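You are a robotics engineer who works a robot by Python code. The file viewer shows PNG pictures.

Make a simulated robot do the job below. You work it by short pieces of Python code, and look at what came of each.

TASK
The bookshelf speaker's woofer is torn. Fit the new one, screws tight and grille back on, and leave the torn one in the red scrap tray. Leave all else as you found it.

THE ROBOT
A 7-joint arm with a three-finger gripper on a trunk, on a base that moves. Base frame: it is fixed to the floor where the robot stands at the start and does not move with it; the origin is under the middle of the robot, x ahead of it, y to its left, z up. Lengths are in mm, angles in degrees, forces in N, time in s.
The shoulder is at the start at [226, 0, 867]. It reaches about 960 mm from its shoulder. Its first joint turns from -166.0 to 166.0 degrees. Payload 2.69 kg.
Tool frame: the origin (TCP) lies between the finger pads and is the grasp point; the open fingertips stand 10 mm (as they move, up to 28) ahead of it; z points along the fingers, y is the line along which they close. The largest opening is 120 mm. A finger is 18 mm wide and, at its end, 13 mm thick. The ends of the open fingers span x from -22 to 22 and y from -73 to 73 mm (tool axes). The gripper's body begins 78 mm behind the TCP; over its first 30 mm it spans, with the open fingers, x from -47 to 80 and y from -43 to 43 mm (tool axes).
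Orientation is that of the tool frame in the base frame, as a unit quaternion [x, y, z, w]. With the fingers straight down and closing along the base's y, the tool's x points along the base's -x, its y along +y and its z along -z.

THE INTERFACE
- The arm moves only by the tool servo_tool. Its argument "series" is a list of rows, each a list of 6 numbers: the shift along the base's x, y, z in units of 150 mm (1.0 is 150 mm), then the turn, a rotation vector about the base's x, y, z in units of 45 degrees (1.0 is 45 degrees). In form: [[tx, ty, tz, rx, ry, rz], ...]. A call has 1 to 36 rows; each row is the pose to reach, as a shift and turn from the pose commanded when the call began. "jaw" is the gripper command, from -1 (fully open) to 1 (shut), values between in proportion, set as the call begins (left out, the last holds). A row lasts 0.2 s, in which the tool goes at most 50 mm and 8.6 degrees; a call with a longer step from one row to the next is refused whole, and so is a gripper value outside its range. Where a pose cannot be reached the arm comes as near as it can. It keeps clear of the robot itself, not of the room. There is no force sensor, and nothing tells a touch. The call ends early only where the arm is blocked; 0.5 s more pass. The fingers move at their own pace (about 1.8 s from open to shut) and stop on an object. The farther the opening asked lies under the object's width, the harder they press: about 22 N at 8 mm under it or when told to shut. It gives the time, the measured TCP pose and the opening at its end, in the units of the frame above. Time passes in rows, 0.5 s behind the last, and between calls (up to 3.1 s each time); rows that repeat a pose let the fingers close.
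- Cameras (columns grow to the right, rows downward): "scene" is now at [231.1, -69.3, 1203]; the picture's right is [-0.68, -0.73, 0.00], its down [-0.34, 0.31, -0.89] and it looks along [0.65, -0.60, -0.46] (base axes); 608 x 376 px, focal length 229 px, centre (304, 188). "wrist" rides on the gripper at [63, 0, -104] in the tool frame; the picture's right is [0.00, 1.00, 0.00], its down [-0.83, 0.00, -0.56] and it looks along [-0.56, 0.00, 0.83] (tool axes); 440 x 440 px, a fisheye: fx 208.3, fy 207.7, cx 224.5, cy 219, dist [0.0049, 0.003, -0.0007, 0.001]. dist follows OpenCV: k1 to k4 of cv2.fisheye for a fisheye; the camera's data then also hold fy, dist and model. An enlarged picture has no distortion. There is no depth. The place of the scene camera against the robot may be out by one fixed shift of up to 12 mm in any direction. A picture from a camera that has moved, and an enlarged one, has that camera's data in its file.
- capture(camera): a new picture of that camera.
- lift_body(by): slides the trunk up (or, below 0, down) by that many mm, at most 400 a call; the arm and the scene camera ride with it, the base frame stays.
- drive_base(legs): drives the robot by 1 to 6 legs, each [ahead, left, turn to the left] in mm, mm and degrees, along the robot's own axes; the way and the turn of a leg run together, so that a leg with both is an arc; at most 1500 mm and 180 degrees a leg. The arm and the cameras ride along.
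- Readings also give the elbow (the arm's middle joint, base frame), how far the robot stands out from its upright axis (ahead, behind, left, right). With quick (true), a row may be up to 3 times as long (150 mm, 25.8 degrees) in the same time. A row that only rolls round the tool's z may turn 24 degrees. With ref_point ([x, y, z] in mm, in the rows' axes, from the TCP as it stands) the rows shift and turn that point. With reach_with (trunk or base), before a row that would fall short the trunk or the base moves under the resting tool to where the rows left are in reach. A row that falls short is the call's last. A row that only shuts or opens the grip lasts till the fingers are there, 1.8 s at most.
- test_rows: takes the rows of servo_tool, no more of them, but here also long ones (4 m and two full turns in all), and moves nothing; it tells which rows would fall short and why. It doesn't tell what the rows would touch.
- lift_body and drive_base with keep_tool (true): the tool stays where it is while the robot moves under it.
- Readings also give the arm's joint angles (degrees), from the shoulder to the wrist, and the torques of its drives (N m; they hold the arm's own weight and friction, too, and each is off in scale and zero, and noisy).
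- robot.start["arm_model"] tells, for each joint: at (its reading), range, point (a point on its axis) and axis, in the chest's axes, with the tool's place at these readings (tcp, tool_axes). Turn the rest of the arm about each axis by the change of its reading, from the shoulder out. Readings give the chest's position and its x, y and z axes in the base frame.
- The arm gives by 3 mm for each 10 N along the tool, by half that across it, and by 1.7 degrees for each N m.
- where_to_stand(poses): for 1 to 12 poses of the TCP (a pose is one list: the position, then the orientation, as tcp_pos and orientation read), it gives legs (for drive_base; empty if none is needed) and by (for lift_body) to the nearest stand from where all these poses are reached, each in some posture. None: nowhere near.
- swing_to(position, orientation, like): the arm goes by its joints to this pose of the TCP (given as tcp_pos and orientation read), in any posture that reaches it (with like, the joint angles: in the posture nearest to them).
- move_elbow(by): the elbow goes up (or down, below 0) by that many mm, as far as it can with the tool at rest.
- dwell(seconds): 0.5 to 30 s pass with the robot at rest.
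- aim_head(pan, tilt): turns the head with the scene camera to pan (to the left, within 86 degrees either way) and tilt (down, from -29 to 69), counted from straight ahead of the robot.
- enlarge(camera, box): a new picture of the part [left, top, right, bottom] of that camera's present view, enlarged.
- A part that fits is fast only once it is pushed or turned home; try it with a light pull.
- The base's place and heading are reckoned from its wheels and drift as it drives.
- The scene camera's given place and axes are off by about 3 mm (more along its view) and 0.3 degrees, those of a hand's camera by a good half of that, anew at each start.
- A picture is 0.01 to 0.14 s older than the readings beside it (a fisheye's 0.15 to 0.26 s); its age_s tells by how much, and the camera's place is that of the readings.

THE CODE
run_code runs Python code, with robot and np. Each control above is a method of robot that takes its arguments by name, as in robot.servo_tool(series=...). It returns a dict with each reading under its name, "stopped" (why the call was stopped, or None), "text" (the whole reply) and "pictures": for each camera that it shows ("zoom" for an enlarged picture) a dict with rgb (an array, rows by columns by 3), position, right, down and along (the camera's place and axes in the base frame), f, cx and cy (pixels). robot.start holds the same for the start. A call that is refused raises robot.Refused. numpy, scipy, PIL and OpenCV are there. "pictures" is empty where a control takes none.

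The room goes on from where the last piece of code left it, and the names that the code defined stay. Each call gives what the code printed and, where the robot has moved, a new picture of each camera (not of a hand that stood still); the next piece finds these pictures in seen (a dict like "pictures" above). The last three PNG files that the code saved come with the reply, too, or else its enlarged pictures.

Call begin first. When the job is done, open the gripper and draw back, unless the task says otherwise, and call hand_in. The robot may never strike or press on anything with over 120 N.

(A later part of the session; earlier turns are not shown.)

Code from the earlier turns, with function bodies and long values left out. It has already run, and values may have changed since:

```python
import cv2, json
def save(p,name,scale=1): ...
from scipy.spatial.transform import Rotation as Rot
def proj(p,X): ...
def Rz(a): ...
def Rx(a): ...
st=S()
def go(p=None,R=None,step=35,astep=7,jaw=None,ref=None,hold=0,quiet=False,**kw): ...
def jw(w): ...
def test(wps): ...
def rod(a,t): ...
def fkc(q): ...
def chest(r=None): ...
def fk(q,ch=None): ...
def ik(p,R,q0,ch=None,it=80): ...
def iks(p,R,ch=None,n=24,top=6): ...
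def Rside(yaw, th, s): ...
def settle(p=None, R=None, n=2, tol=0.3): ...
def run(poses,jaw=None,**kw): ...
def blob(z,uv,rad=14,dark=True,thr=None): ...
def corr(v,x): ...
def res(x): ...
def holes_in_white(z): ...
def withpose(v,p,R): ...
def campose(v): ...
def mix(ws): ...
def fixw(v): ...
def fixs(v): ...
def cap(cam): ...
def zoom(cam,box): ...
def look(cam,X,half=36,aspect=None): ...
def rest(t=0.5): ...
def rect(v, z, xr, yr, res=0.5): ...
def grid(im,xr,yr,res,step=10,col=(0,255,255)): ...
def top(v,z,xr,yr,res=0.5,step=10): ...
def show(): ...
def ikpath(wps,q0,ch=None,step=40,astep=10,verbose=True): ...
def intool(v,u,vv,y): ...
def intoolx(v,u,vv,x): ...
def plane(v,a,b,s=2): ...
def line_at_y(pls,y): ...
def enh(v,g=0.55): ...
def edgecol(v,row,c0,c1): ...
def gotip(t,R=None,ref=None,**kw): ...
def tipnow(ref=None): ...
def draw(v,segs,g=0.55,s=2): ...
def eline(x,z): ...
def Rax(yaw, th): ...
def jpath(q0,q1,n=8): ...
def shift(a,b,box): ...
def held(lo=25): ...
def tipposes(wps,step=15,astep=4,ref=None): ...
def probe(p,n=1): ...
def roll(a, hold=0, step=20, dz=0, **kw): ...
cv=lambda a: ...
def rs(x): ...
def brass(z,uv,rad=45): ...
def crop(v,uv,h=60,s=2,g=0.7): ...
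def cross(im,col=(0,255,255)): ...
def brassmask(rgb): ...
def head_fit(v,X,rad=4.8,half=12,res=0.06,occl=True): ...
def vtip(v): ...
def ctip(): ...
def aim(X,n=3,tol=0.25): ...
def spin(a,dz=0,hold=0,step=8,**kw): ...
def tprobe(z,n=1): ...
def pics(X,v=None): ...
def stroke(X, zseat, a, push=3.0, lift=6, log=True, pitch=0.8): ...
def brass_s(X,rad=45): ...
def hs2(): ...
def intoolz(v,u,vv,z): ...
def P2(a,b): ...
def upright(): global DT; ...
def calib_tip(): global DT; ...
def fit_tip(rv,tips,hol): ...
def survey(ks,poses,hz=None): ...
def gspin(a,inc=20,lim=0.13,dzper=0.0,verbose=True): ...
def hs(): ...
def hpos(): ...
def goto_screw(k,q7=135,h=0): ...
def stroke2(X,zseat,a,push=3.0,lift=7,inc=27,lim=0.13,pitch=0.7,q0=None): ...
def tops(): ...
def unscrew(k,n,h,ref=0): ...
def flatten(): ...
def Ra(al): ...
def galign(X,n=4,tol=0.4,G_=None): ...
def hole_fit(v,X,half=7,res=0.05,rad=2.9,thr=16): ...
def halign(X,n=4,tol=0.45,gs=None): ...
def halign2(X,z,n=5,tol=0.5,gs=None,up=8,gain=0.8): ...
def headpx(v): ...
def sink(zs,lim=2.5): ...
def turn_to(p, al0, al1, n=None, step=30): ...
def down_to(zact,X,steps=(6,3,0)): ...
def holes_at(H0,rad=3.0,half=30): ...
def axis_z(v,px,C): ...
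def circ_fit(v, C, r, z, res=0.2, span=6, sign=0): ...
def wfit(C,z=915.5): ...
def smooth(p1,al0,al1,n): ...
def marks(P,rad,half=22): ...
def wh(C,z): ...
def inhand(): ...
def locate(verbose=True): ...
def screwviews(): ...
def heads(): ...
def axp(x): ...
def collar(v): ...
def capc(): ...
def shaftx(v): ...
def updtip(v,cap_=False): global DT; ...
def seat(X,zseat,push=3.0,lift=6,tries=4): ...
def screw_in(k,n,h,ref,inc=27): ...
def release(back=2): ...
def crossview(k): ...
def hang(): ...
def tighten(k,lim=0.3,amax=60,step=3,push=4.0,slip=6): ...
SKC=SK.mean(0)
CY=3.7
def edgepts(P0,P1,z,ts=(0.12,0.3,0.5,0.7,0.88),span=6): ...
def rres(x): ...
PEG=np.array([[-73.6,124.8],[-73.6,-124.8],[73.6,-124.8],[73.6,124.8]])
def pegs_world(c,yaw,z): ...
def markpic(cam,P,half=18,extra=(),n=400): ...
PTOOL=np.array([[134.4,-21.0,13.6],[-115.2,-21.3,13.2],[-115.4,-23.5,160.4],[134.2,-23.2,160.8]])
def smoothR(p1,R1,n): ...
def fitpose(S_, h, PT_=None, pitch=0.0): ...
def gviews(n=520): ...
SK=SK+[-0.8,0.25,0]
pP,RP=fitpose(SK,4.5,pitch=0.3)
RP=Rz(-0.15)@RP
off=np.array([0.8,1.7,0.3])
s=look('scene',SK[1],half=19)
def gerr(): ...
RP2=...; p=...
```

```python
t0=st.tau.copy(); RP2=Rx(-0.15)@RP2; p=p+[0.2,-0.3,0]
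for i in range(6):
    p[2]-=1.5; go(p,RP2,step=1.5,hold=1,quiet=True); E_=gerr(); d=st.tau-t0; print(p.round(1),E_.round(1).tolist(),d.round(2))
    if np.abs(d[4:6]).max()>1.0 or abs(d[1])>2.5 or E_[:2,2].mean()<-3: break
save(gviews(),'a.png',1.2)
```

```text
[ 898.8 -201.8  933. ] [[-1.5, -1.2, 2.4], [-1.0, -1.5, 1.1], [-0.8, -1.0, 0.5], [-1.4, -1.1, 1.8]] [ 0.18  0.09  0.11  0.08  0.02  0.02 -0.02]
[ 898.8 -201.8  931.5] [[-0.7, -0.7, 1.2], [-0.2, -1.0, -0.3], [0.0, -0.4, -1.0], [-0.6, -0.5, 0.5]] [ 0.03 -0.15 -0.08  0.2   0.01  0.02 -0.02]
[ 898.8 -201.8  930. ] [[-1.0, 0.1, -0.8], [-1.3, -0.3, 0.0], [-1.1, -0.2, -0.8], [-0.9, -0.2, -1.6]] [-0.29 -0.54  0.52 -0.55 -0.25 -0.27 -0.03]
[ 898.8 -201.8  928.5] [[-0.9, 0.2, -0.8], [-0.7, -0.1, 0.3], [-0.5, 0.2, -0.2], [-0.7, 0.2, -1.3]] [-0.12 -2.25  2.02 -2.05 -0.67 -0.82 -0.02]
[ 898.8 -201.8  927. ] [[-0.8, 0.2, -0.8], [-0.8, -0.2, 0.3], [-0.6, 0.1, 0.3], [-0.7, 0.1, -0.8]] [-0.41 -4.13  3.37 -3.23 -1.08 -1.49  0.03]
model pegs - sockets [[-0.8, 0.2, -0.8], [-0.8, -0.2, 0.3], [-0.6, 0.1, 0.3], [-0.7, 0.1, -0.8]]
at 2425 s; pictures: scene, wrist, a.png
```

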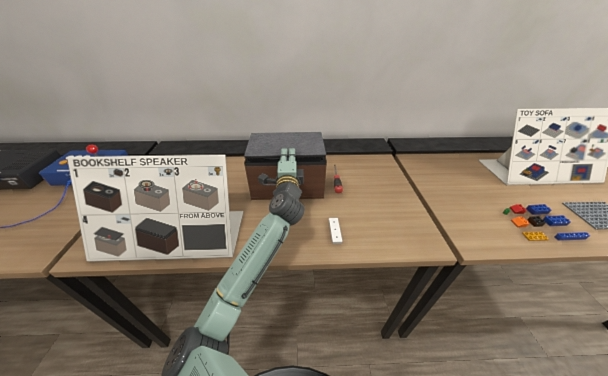

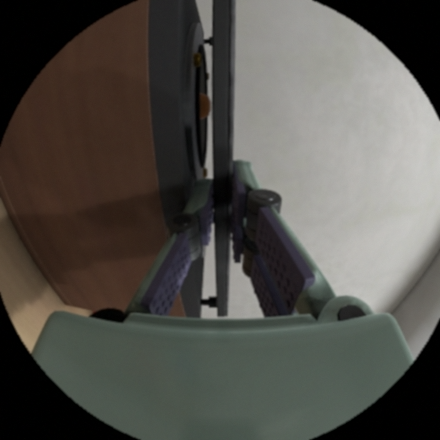

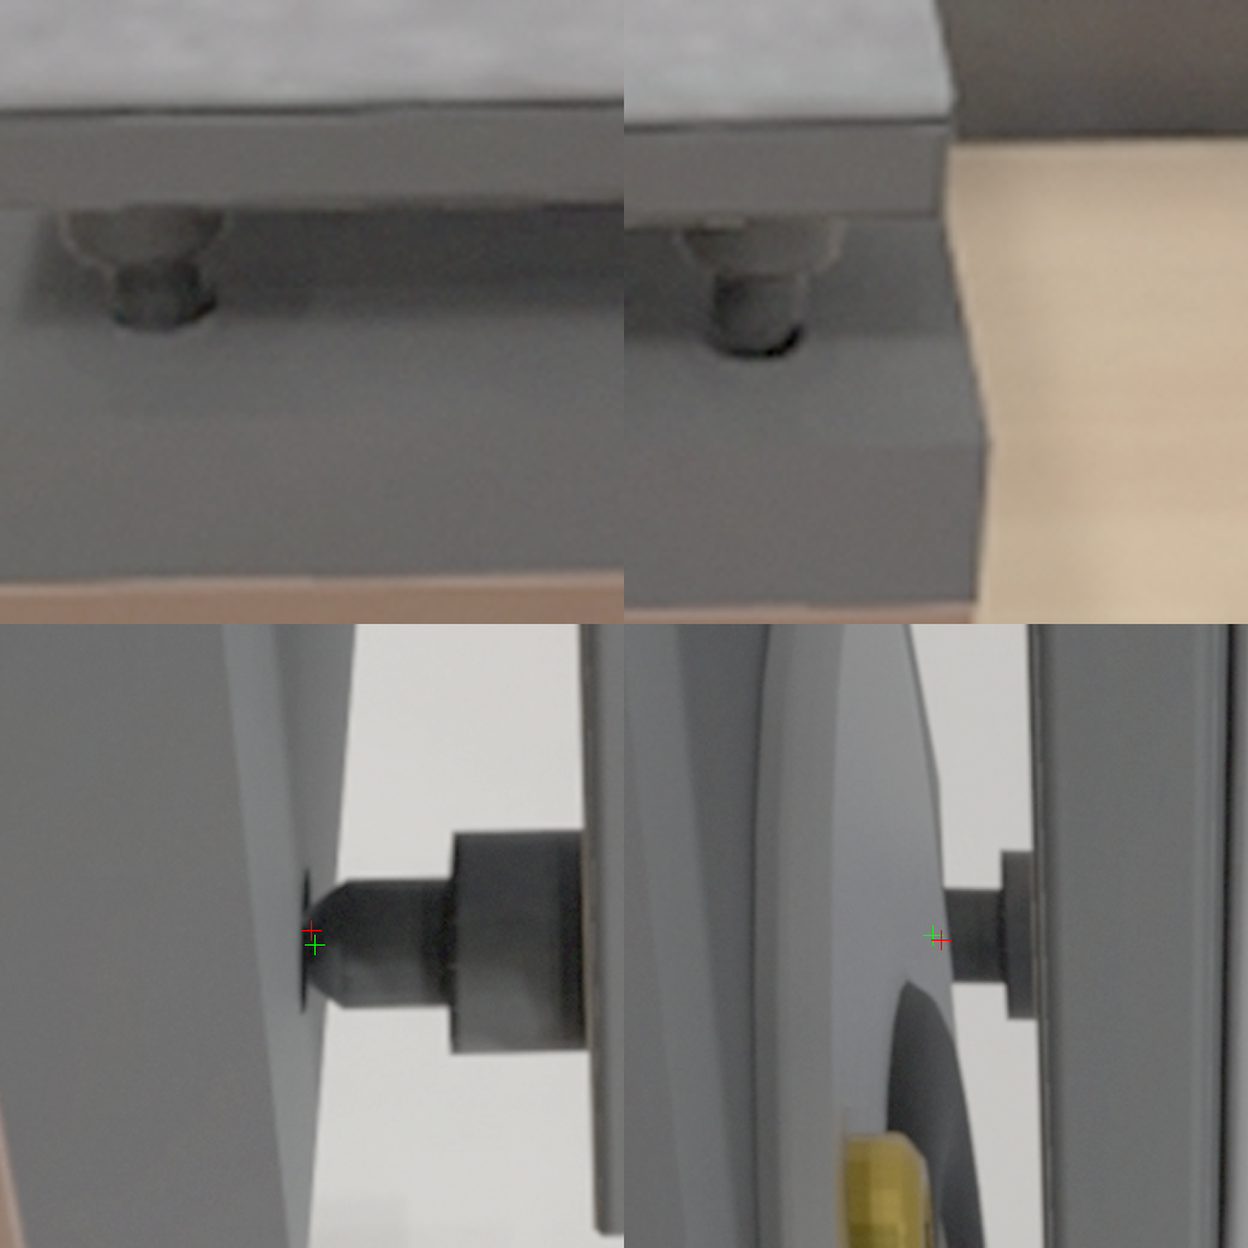

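```python
def wrench(d):
    c,C=chest(); p_,R_,pts,axs=fkc(st.q); pts=c+pts@C.T; axs=axs@C.T; tcp=c+C@p_
    J=np.vstack([np.cross(axs,(tcp-pts)/1000).T,axs.T]); W=np.diag([1,1,1,1,4,4,6.])
    w=np.linalg.lstsq(W@J.T,-W@d,rcond=None)[0]; return w[:3].round(1),w[3:].round(2)
rest(); d=st.tau-t0; print(d,wrench(d))
v=zoom('wrist',[165,150,265,250]); s=look('scene',SK[:2].mean(0)+[0,0,8],half=30)
save(enh(v,0.5),'a.png',2); save(enh(s,0.5),'b.png',2)
```

```text
[-0.58 -4.04  3.41 -3.16 -1.11 -1.48  0.  ] (array([ 4.4, -0.7, 10.3]), array([-0.01,  0.26,  0.08]))
at 2425 s; pictures: scene, wrist, a.png, b.png
```

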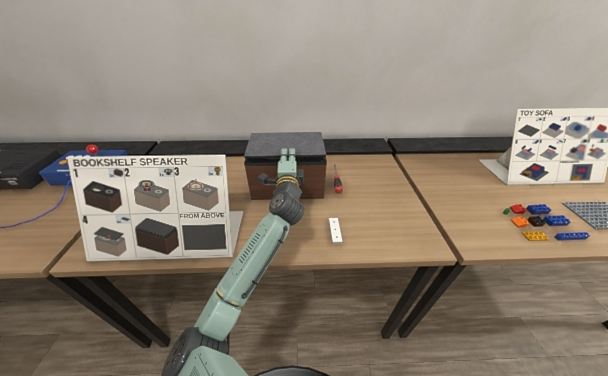

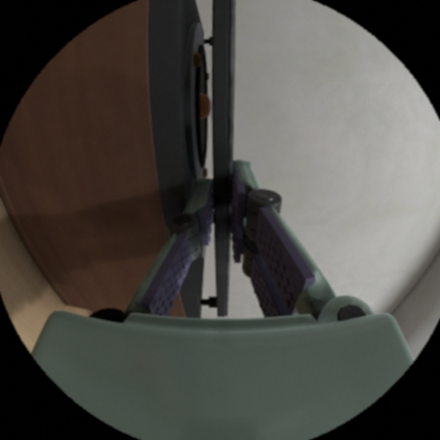

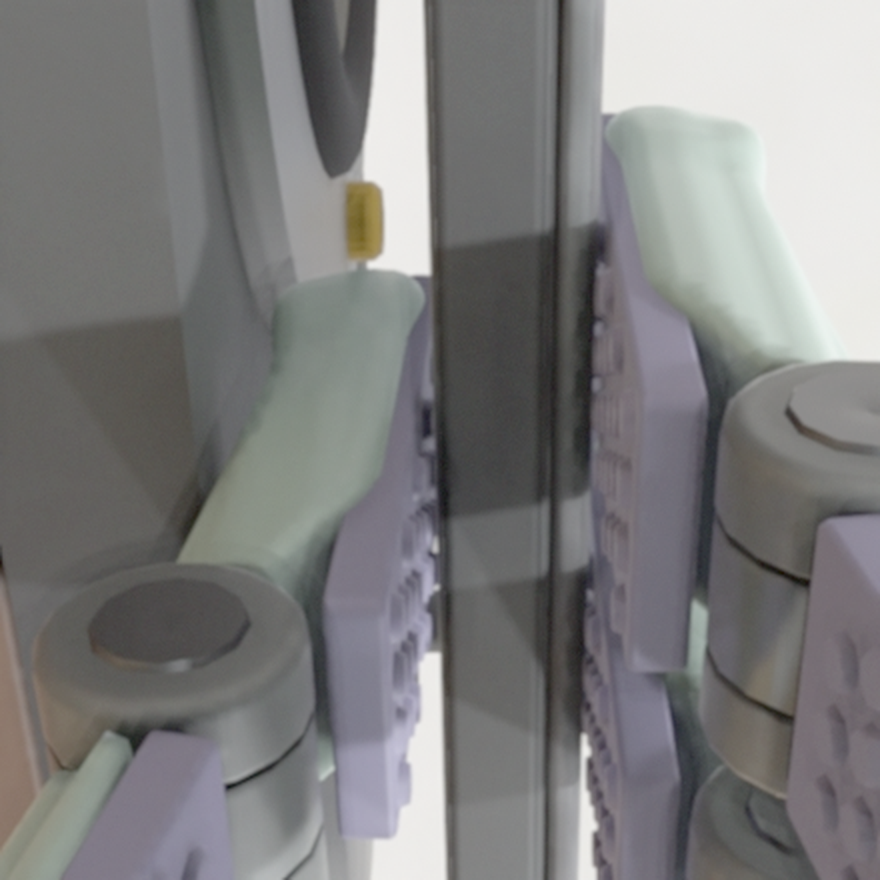

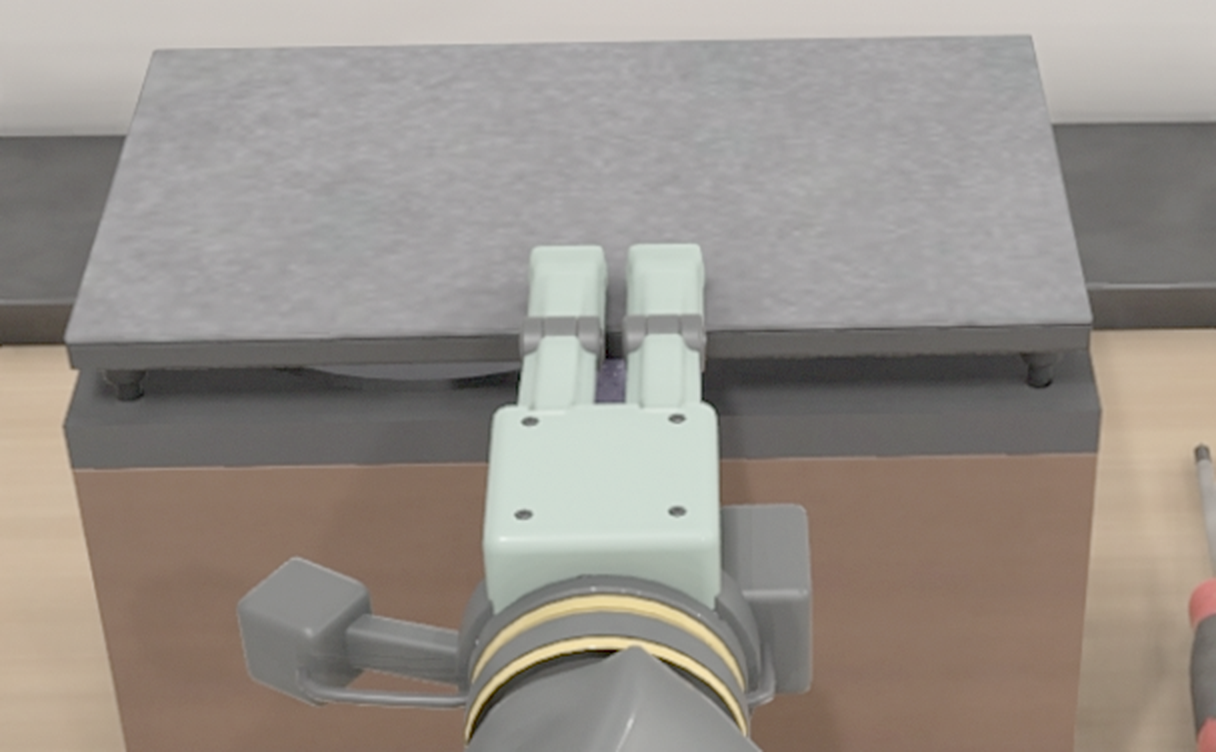

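```python
p[2]=930.3; go(p,RP2,step=1.5,hold=1,quiet=True); E_=gerr(); print(E_.round(1).tolist(),wrench(st.tau-t0))
def rl_height():
    v=cap('wrist'); P=v['tp']+v['tR']@PTOOL[3]; vv=look('wrist',P+[0,0,5],half=26); im=cv2.resize(enh(vv,0.5),None,fx=2,fy=2,interpolation=cv2.INTER_CUBIC)
    for Q,col in [(P+[0,0,8.3],(0,255,0)),(SK[3],(255,0,0))]:
        c_=proj(vv,Q); cv2.drawMarker(im,(int(round(c_[0]*2+.5)),int(round(c_[1]*2+.5))),col,cv2.MARKER_CROSS,16,1)
    c=proj(vv,P+[0,0,5])*2; x0,y0=int(c[0])-170,int(c[1])-170; return np.pad(im,((400,400),(400,400),(0,0)))[y0+400:y0+740,x0+400:x0+740]
ims=[rl_height()]; Rcur=RP2.copy(); yax=Rz(CY)@np.array([0,1.,0]); piv=np.array([0,-21,5.])
for k in range(4):
    Rn=Rot.from_rotvec(yax*np.radians(0.55)).as_matrix()@Rcur; p=p+Rcur@piv-Rn@piv; Rcur=Rn
    go(p,Rcur,step=1.5,hold=2,quiet=True); E_=gerr(); w_=wrench(st.tau-t0); print(p.round(1),E_.round(1).tolist(),w_,st.w); ims.append(rl_height())
    if w_[1][1]<-0.45: break
save(np.hstack(ims),'a.png',1.0); save(gviews(),'b.png',1.0)
```

```text
[[-1.4, -0.1, 0.0], [-1.5, -0.5, 0.2], [-1.3, -0.4, -0.1], [-1.2, -0.4, -0.3]] (array([1.5, 0.7, 2.6]), array([ 0.08,  0.35, -0.04]))
[ 899.  -201.8  930.4] [[-1.7, -0.7, 0.3], [-2.0, -1.1, -0.5], [-1.7, -1.0, -1.6], [-1.6, -1.0, -0.8]] (array([1.5, 0.3, 4.2]), array([ 0.15, -0.03, -0.05])) 10.5
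[ 899.2 -201.7  930.4] [[0.4, -0.1, 0.7], [-0.1, -0.5, -0.3], [0.1, -0.6, -2.8], [0.5, -0.6, -1.7]] (array([-0.6, -1.2,  4.2]), array([0.07, 0.08, 0.02])) 10.5
[ 899.4 -201.7  930.4] [[-0.1, 0.0, 0.1], [-0.6, -0.4, -0.5], [-0.4, -0.5, -3.4], [0.1, -0.5, -2.7]] (array([ 0.5, -0.1,  4. ]), array([ 0.18, -0.16,  0.02])) 10.5
[ 899.6 -201.7  930.5] [[-0.7, 0.7, -0.5], [-1.3, 0.3, 0.1], [-1.2, 0.1, -5.6], [-0.6, 0.2, -6.2]] (array([0.7, 0.3, 4.8]), array([ 0.03,  0.03, -0.08])) 10.5
model pegs - sockets [[-0.7, 0.7, -0.5], [-1.3, 0.3, 0.1], [-1.2, 0.1, -5.6], [-0.6, 0.2, -6.2]]
at 2432 s; pictures: scene, wrist, a.png, b.png
```

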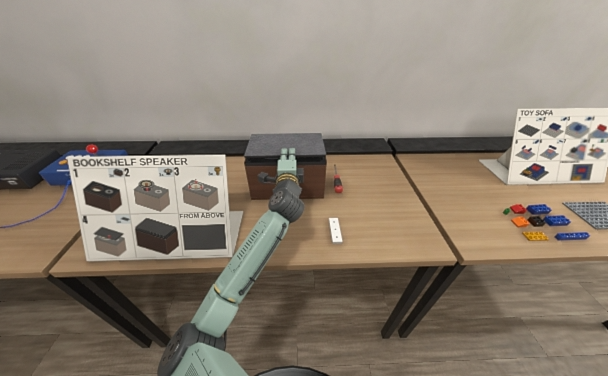

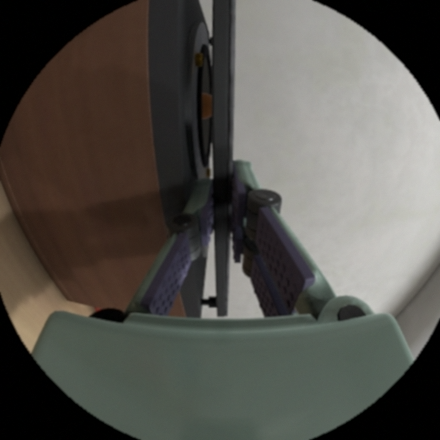

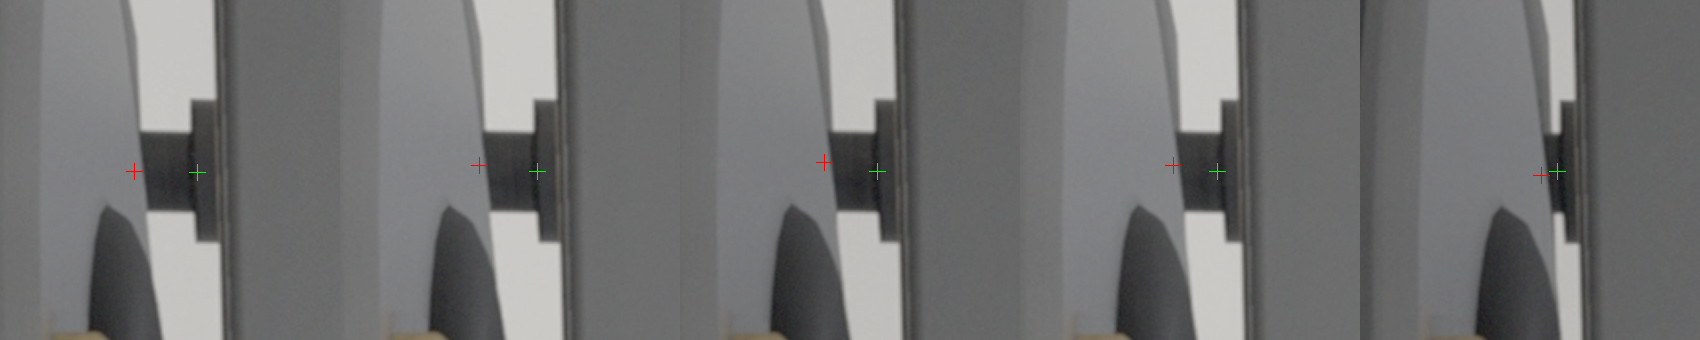

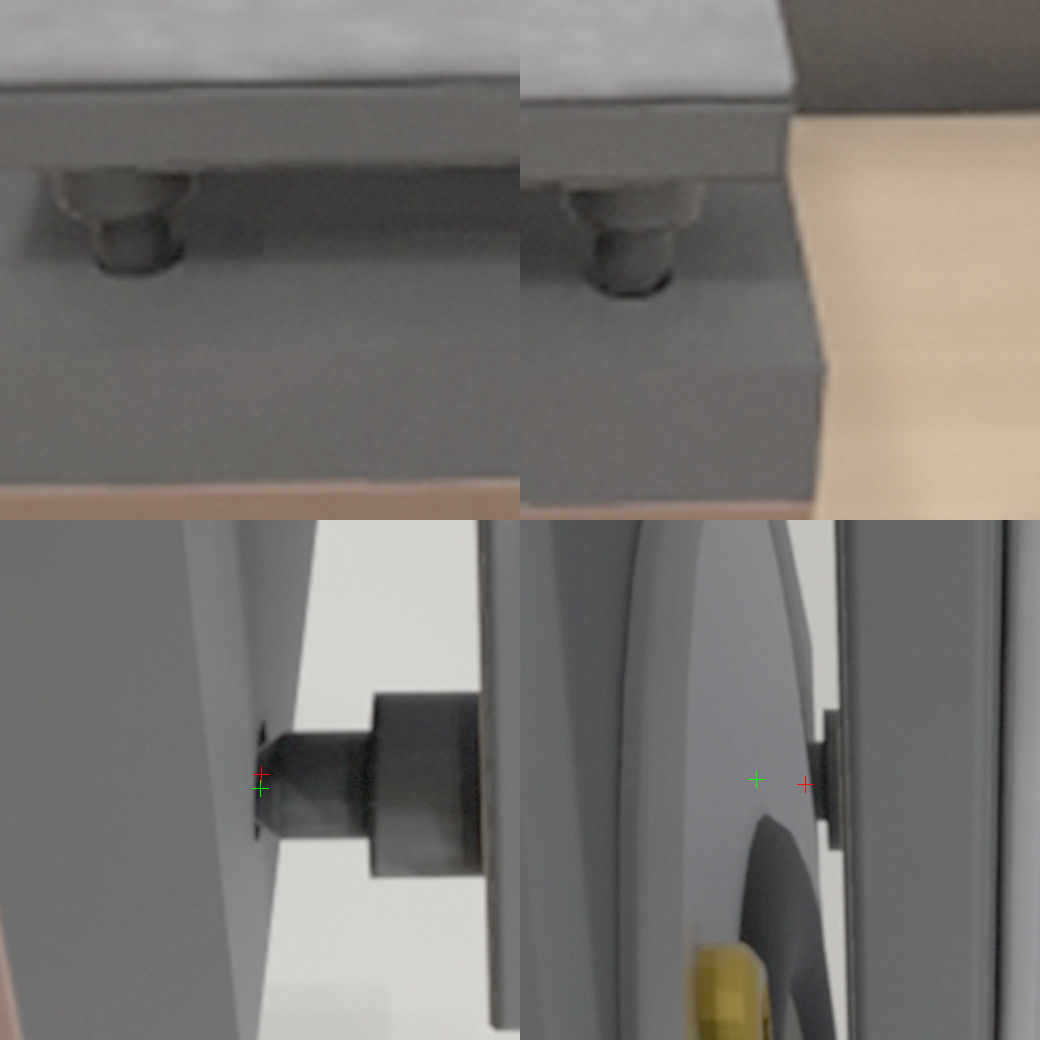

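```python
p=st.cp.copy(); p[2]+=2.0; run([(p,Rcur)]*3,jaw=jw(14.5)); show(); rest(); print(wrench(st.tau-t0)); ims=[gviews()]
ub=Rz(CY)@np.array([1.,0,0])
for k in range(3):
    p=p-ub*4.7+[0,0,-0.8]; go(p,Rcur,step=1.5,hold=1,quiet=True); rest(); print(p.round(1),st.p.round(1),wrench(st.tau-t0),st.w)
def gfix(n=420):
    ims=[]
    for k in (0,1):
        s=look('scene',SK[k],half=19); c=proj(s,SK[k]+[0,-5.5,9]); a=enh(s,0.5); x0,y0=int(c[0])-60,int(c[1])-60
        ims.append(cv2.resize(a[y0:y0+120,x0:x0+120],(n,n),interpolation=cv2.INTER_CUBIC))
    for k in (1,3):
        vv=look('wrist',SK[k]+[0,0,6],half=26); c=proj(vv,SK[k]+[0,0,6]); x0,y0=int(c[0])-110,int(c[1])-110; a=np.pad(enh(vv,0.5),((300,300),(300,300),(0,0)))
        ims.append(cv2.resize(a[y0+300:y0+520,x0+300:x0+520],(n,n),interpolation=cv2.INTER_CUBIC))
    return np.hstack(ims)
save(gfix(),'a.png'); save(enh(zoom('wrist',[165,150,265,250]),0.5),'b.png',1.5)
```

```text
t 2432.4 p [ 898.9 -202.1  933.2] err [-0.7 -0.4  0.7] rerr [-0.   0.2  0.1] w 13.4 q [-60.  46.  74. 115.   7. -48.  40.] elb [386. -43. 789.] 
(array([-0.9, -0.5,  3.6]), array([ 0.03, -0.07,  0.08]))
model pegs - sockets [[-0.8, 0.3, 0.9], [-1.1, -0.1, 1.5], [-1.0, -0.1, -5.5], [-0.8, -0.1, -6.0]]
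[ 894.9 -202.   931.7] [ 894.2 -202.3  931.7] (array([2.6, 0.7, 6.7]), array([ 0.02,  0.3 , -0.  ])) 13.4
[ 890.2 -202.3  930.9] [ 888.5 -202.5  930.4] (array([-1.4,  0.5,  2.9]), array([0.02, 0.05, 0.1 ])) 14.0
[ 885.5 -202.6  930.1] [ 886.2 -203.6  930.2] (array([ 1.8, -0.1,  3.2]), array([0.03, 0.49, 0.  ])) 14.0
at 2438 s; pictures: scene, wrist, a.png, b.png
```

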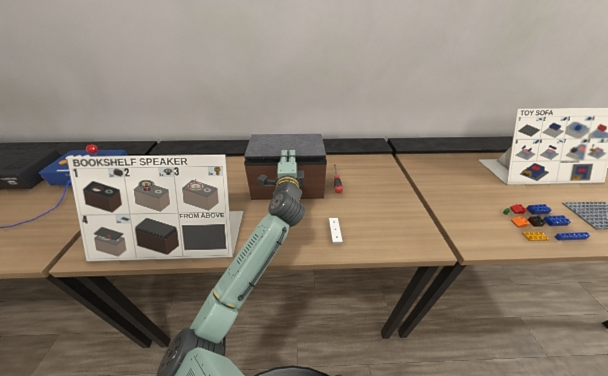

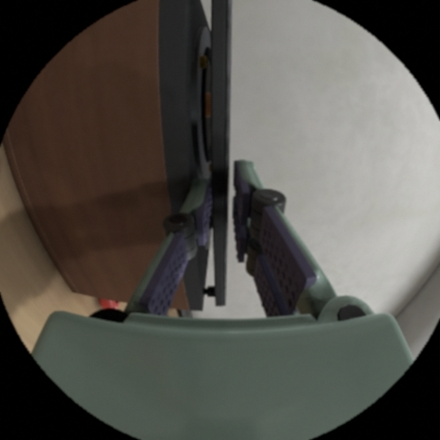

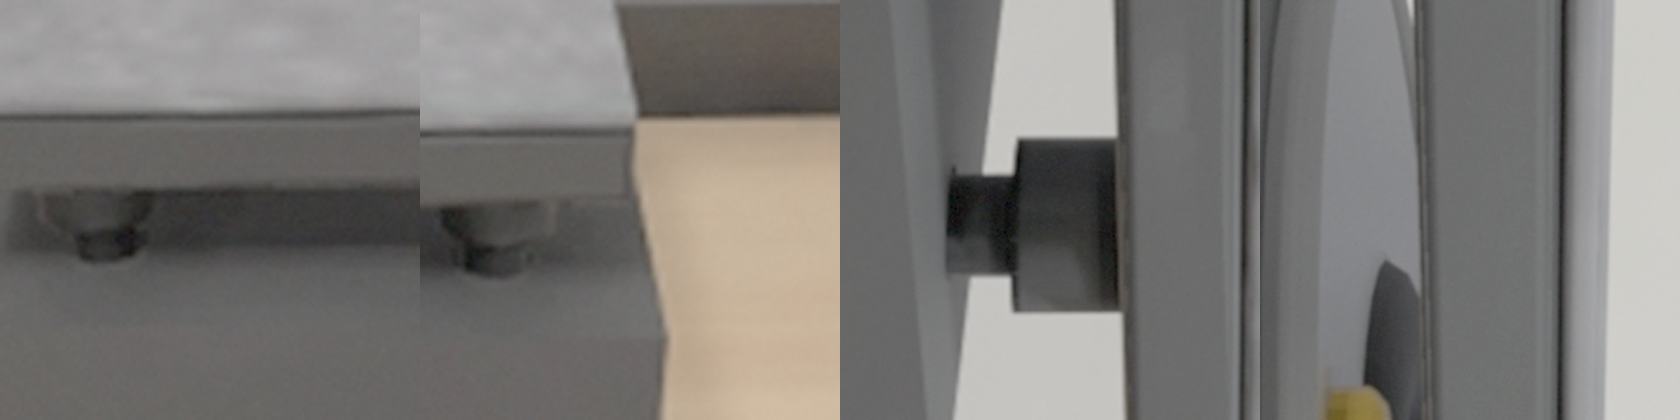

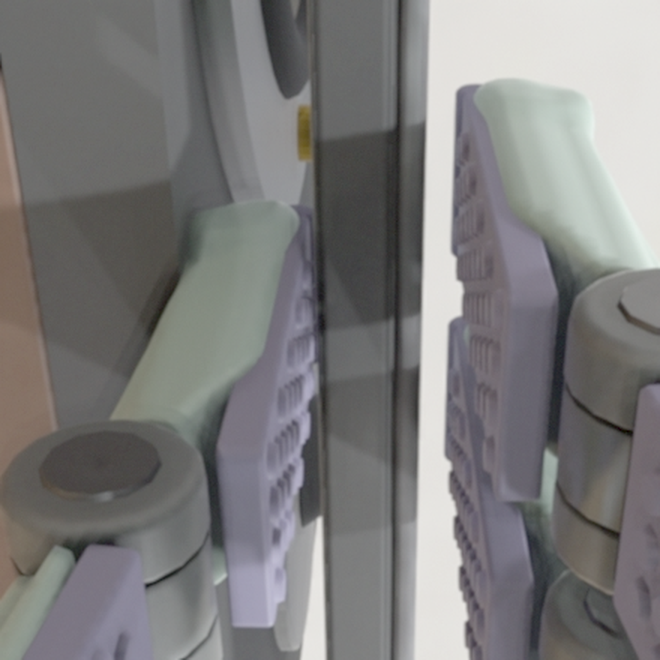

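```python
for k in range(5):
    p=p-ub*4+[0,0,-0.1]; go(p,Rcur,step=1.2,hold=1,quiet=True); rest(); print(p.round(1),st.p.round(1),wrench(st.tau-t0),st.w)
a=gfix()
p=p-ub*30+[0,0,-8]; go(p,Rside(CY,0,1),step=6,hold=1); rest()
save(np.vstack([a,gfix()]),'a.png'); vside=zoom('wrist',[150,0,300,320]); save(enh(vside,0.5),'b.png',2)
```

```text
[ 881.5 -202.9  930. ] [ 882.  -206.3  929.8] (array([ 3.6, -0.1,  5. ]), array([0.06, 0.57, 0.1 ])) 14.0
[ 877.5 -203.1  929.9] [ 877.5 -204.6  929.6] (array([3.8, 0.1, 6.4]), array([0.03, 0.82, 0.04])) 14.0
[ 873.6 -203.4  929.8] [ 873.1 -204.   930.1] (array([1. , 0. , 4.2]), array([ 0.  ,  0.82, -0.03])) 14.4
[ 869.6 -203.7  929.7] [ 868.7 -205.1  928.5] (array([1.8, 0.2, 4.5]), array([ 0.  ,  0.87, -0.01])) 14.4
[ 865.6 -203.9  929.6] [ 865.4 -205.   928.3] (array([ 3.2, -0.1,  6. ]), array([-0.01,  1.24,  0.04])) 14.4
t 2447.5 p [ 834.1 -204.9  922.2] err [-1.6  0.9  0.6] rerr [-0.2  0.   0.1] w 14.4 q [-72.  40.  82. 126.  10. -50.  43.] elb [328. -48. 757.]
at 2448 s; pictures: scene, wrist, a.png, b.png
```

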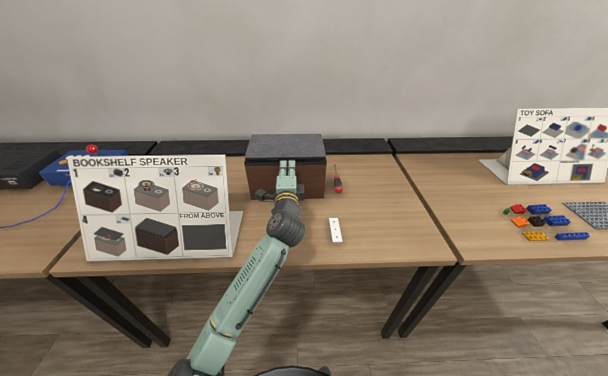

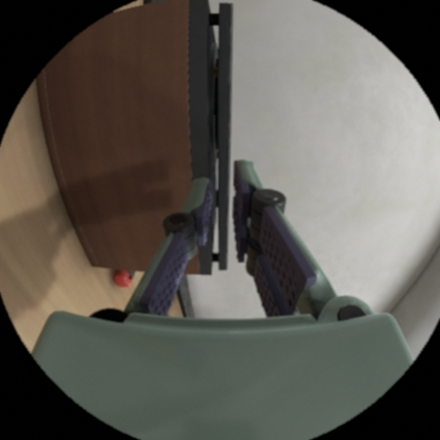

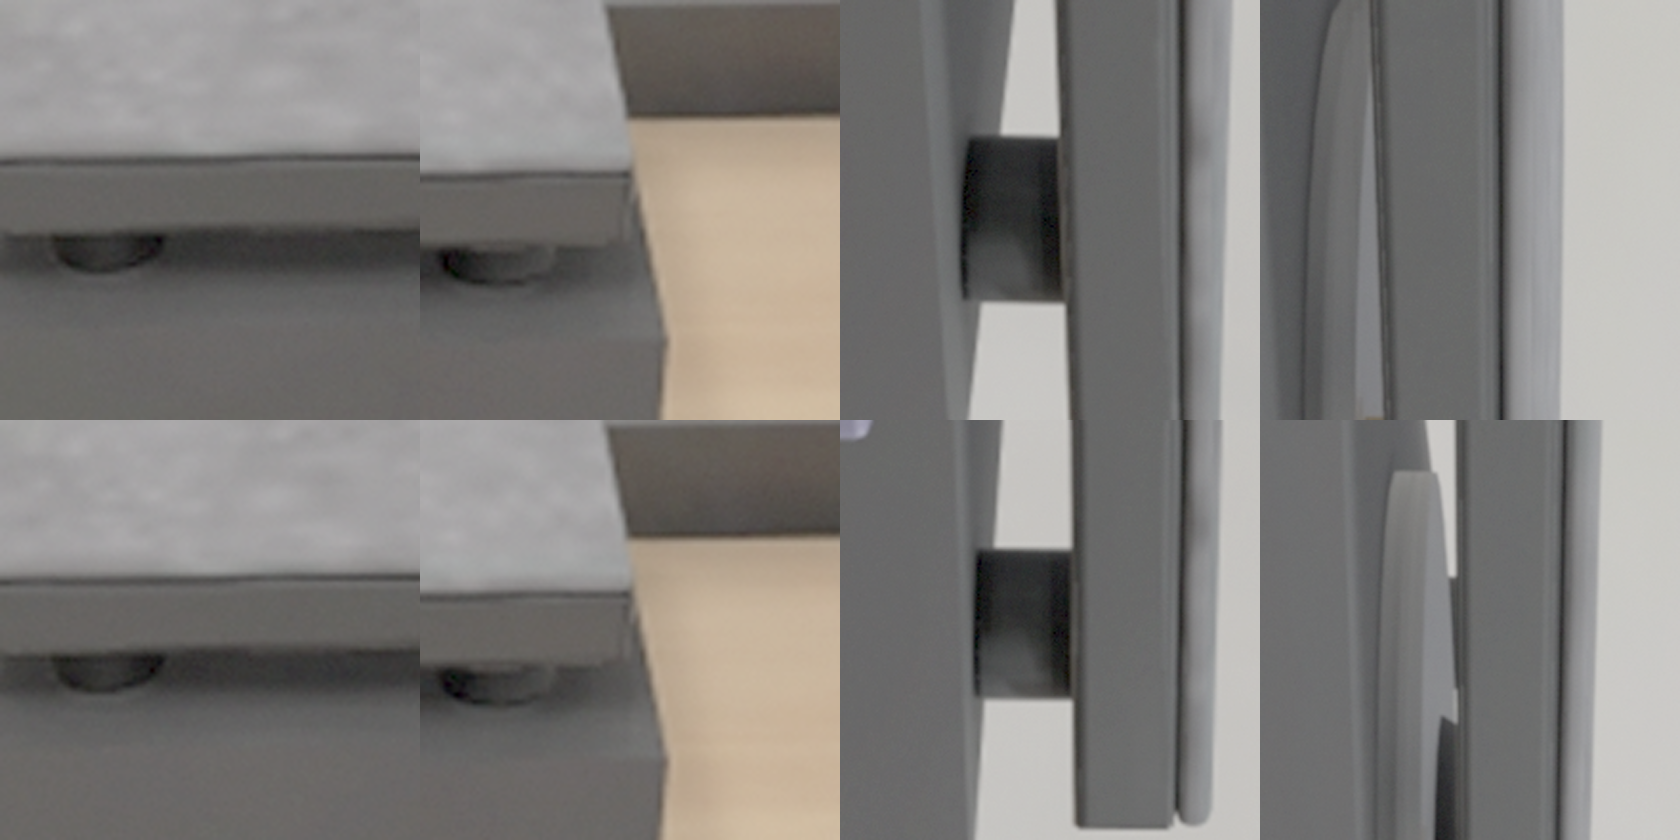

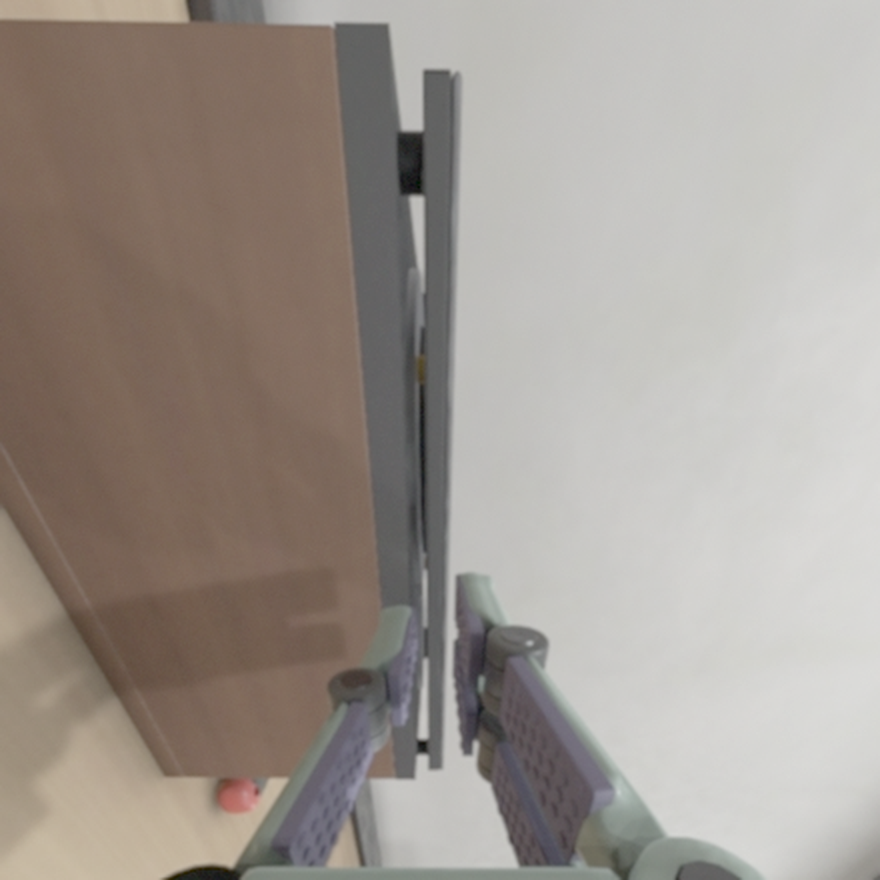

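```python
go(st.cp+[-10,0,-7.5],step=4,hold=1); rest()
def collars(n=420,half=20):
    ims=[]
    for k in range(4):
        vv=look('wrist',SK[k]+[0,0,6],half=half); c=proj(vv,SK[k]+[0,0,6]); x0,y0=int(c[0])-110,int(c[1])-110; a=np.pad(enh(vv,0.5),((300,300),(300,300),(0,0)))
        ims.append(cv2.resize(a[y0+300:y0+520,x0+300:x0+520],(n,n),interpolation=cv2.INTER_CUBIC))
    return np.hstack(ims)
COLP=(st.cp.copy(),st.cR.copy()); col0=collars(); save(col0,'a.png')
```

```text
t 2449.1 p [ 824.2 -206.7  914.3] err [-1.5 -0.9  0.2] rerr [-0.2  0.   0.1] w 14.4 q [-75.  38.  85. 128.  12. -49.  44.] elb [315. -55. 748.]
at 2450 s; pictures: scene, wrist, a.png
```

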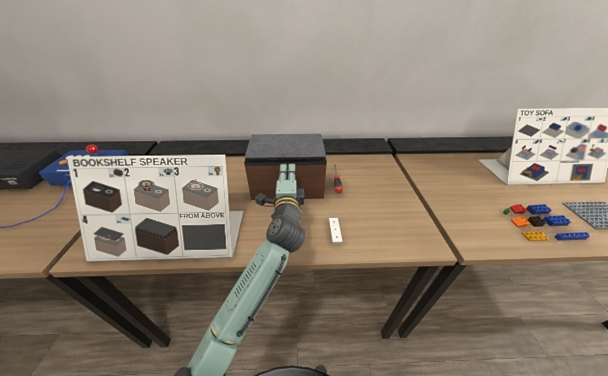

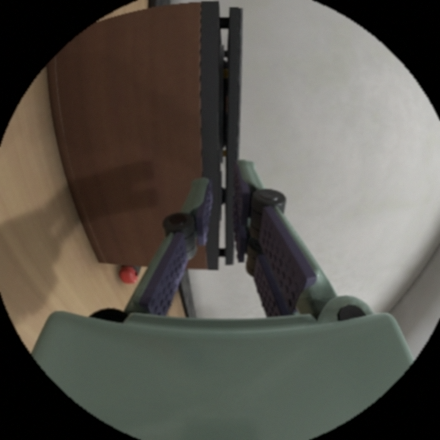

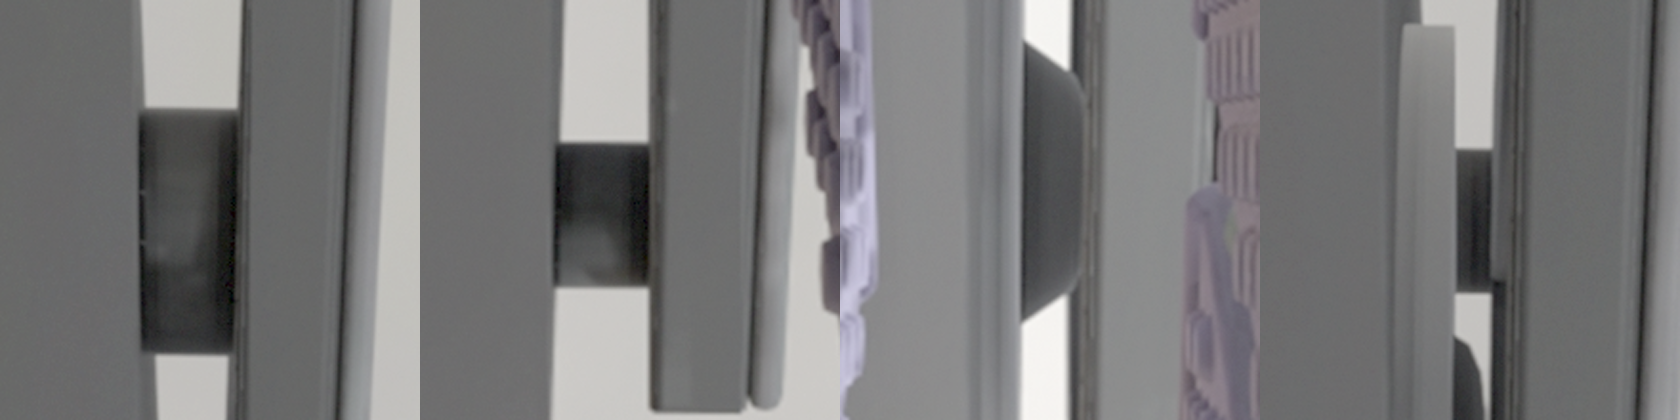

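```python
RPr=Rax(CY,55)
PP=np.array([np.r_[SKC[:2]+[-0.8,0.25],0]+Rz(CY)@[p_[0]*0.97,p_[1]*0.95,0] for p_ in PEG]); print(PP.round(1))
wps=[([830,-210,1000],Rside(CY,0,1)),([860,-230,1020],Rax(CY,30)@Rz(-45)),([900,-250,1020],RPr)]
for k in (1,2,3,0): wps+=[(PP[k]+[0,0,985],RPr),(PP[k]+[0,0,955],RPr),(PP[k]+[0,0,985],RPr)]
r=test(wps)
if 'every row' in r['text']:
    go(*wps[0],step=20,jaw=1); go(*wps[1],step=20,astep=6); go(*wps[2],step=20,astep=6); go(*wps[3],step=15,hold=1); print(fk(st.q)[2].round(0))
```

```text
[[ 905.9  -72.9    0. ]
 [ 921.2 -309.6    0. ]
 [1063.7 -300.4    0. ]
 [1048.4  -63.7    0. ]]
would fall short: row 10, 11, 12 (row 10: joint 7 at its end (1 is at the shoulder); short by 46.0 mm and 0.0 degrees; another posture of the arm reaches the last pose; with reach_with the robot looks for a place from which the rows are in reach)
at 2450 s; pictures: scene, wrist
```

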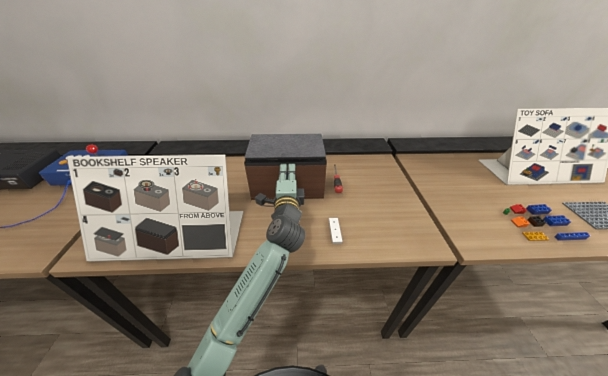

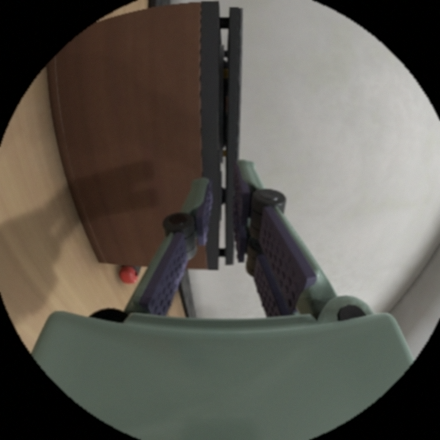

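```python
RPr=Rax(CY,52)@Rz(-35); CP=np.array([-20,2,26.])
def pp(k,z): return PP[k]+[0,0,z]-RPr@CP
wps=[([830,-210,1000],Rside(CY,0,1)),([860,-230,1020],Rax(CY,30)@Rz(-60)),([900,-250,1020],RPr)]
for k in (1,2,3,0): wps+=[(pp(k,950),RPr),(pp(k,920),RPr),(pp(k,950),RPr)]
r=test(wps)
if 'every row' in r['text']:
    go(*wps[0],step=20,jaw=1); go(*wps[1],step=20,astep=6); go(*wps[2],step=20,astep=6); go(*wps[3],step=15,hold=1); print(fk(st.q)[2].round(0))
    s=look('scene',SKC+[0,0,30],half=40); save(enh(s,0.5),'b.png',2)
```

```text
every row is in reach
t 2451.2 p [ 828.  -211.8 1002.7] err [-2.  -1.8  2.7] rerr [-0.3  0.2  0.1] w 0.0 q [-64.  48.  72. 130.   2. -61.  43.] elb [373. -25. 799.] 
t 2453.9 p [ 858.7 -229.9 1018.2] err [-1.3  0.1 -1.8] rerr [ 0.1  0.1 -0.1] w 0.0 q [-55.  80.  66. 116. -41. -81.  66.] elb [451.  13. 983.] 
t 2455.6 p [ 899.8 -250.5 1019.5] err [-0.2 -0.5 -0.5] rerr [ 0.2 -0.1 -0.1] w 0.0 q [-43.  93.  67.  91. -65. -88.  99.] elb [ 505.  -39. 1063.] 
t 2456.9 p [ 915.7 -296.5  980.3] err [-0.7  0.3  0.4] rerr [ 0.1 -0.1  0. ] w 0.0 q [-38.  92.  71.  89. -61. -85.  94.] elb [ 534.  -65. 1050.] 
[[ 228. -265. 1127.]
 [ 228. -265. 1027.]
 [ 312. -197. 1030.]
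 [ 528.  -64. 1049.]
 [ 624. -127. 1087.]
 [ 771. -306. 1165.]
 [ 814. -303. 1110.]]
at 2457 s; pictures: scene, wrist, b.png
```

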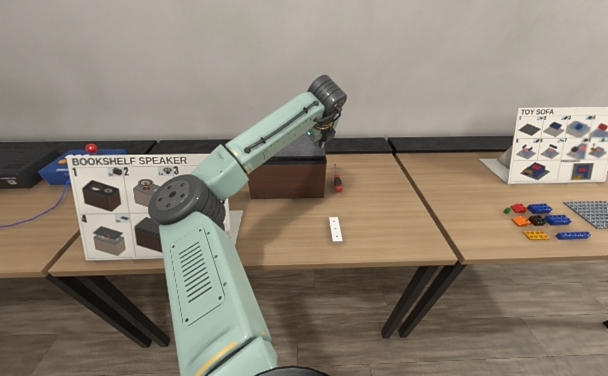

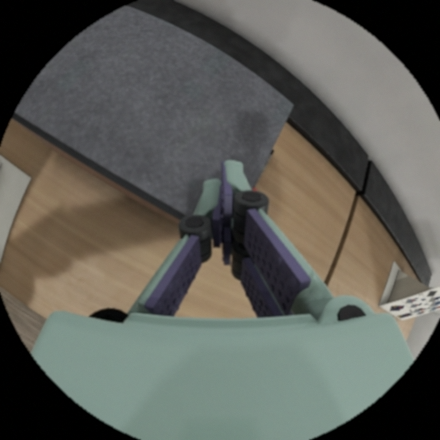

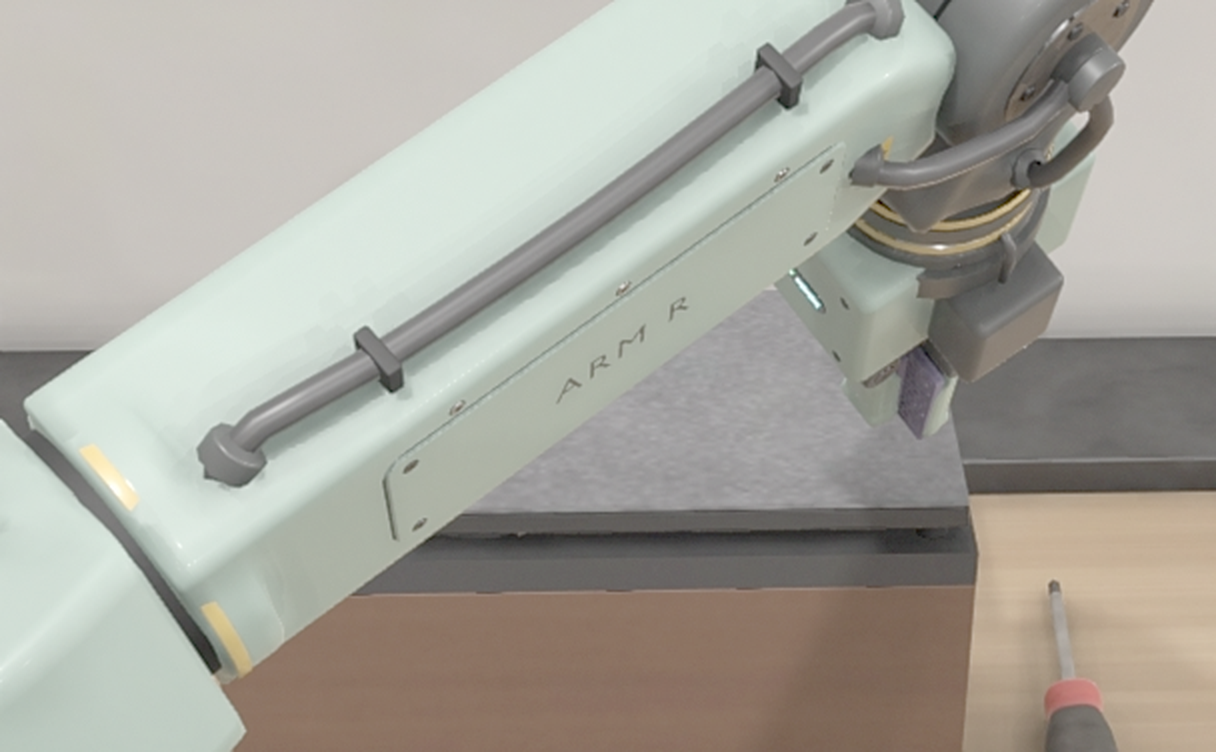

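```python
def press(k,F=20):
    go(pp(k,950),RPr,step=20,quiet=True); go(pp(k,934),RPr,step=5,hold=1,quiet=True); rest(); tb=st.tau.copy(); log=[]
    for z in np.arange(931,915,-1.5):
        go(pp(k,z),RPr,step=1.5,hold=1,quiet=True); rest(); F_,M_=wrench(st.tau-tb); c=st.p+st.R@CP; log.append('%.1f:%.1f/%.0fN'%(z,c[2],F_[2]))
        if F_[2]>F: break
    print(k,' '.join(log),c.round(1),st.w); s=look('scene',SKC+[0,0,20],half=36)
    go(pp(k,950),RPr,step=5,quiet=True); return s
s=press(1); save(enh(s,0.5),'b.png',1.5)
```

```text
1 931.0:930.8/-0N 929.5:928.6/1N 928.0:928.4/4N 926.5:928.3/8N 925.0:928.2/10N 923.5:929.7/12N 922.0:929.6/13N 920.5:929.6/17N 919.0:929.6/20N 917.5:929.5/22N [ 921.  -310.5  929.5] 0.0
at 2471 s; pictures: scene, wrist, b.png
```

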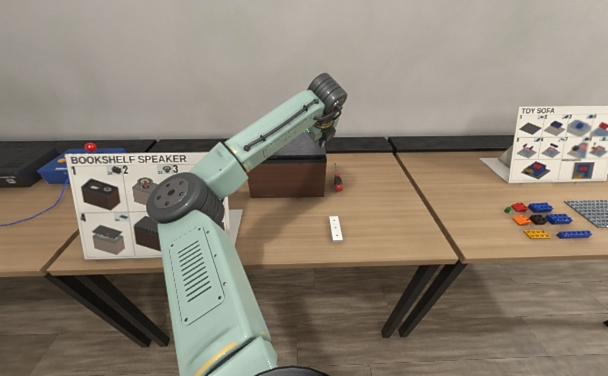

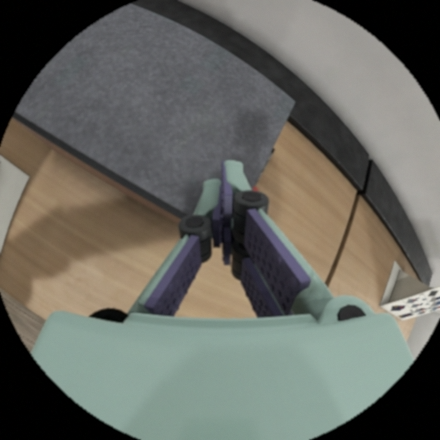

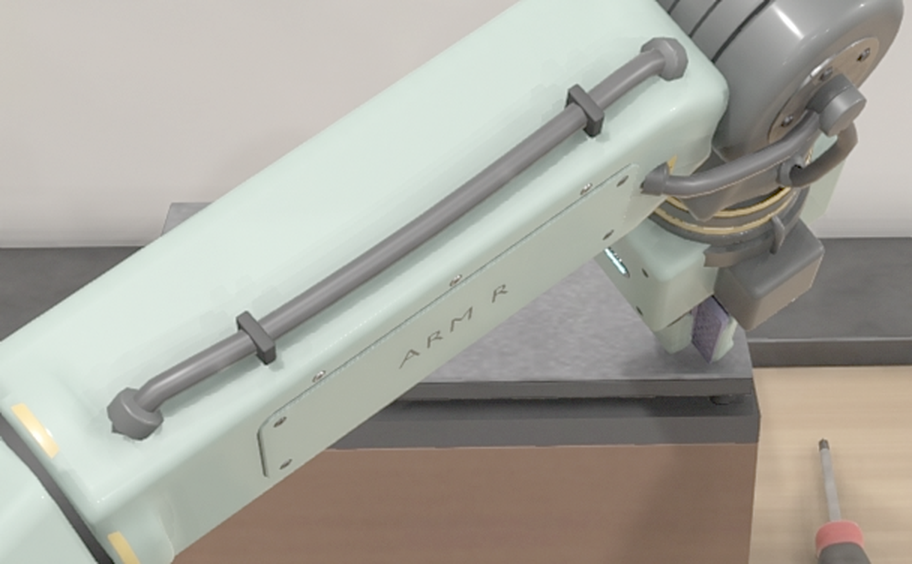

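```python
for k in (2,3,0):
    s=press(k,F=18); show()
save(enh(s,0.5),'b.png',1.5)
```

```text
2 931.0:930.6/1N 929.5:930.3/4N 928.0:930.7/6N 926.5:930.7/6N 925.0:930.6/8N 923.5:930.5/12N 922.0:930.4/13N 920.5:930.5/17N 919.0:930.4/18N [1062.6 -300.6  930.4] 0.0
t 2485.6 p [1056.5 -286.6  979. ] err [-2.4  0.9 -0.9] rerr [ 0.2 -0.2  0.1] w 0.0 q [-16.  96.  72.  41. -62. -72. 118.] elb [ 580. -193. 1067.] 
3 931.0:932.6/-1N 929.5:929.6/1N 928.0:929.4/3N 926.5:929.4/5N 925.0:929.2/6N 923.5:929.2/9N 922.0:929.2/12N 920.5:929.4/16N 919.0:929.4/17N 917.5:929.3/19N [1048.1  -63.8  929.3] 0.0
t 2502.7 p [1042.   -51.4  980.3] err [-1.6 -0.5  0.4] rerr [0.2 0.  0.1] w 0.0 q [-29.  96.  66.  28. -72. -69. 144.] elb [ 551. -117. 1072.] 
0 931.0:932.2/0N 929.5:930.5/0N 928.0:930.2/5N 926.5:930.1/6N 925.0:930.0/10N 923.5:929.9/11N 922.0:929.9/14N 920.5:929.8/16N 919.0:929.7/19N [904.9 -73.7 929.7] 0.0
t 2517.5 p [899.4 -61.1 980.9] err [-1.7 -1.   1. ] rerr [-0.1 -0.2 -0. ] w 0.0 q [-58.  89.  66.  84. -69. -80. 120.] elb [ 439.   28. 1023.]
at 2518 s; pictures: scene, wrist, b.png
```

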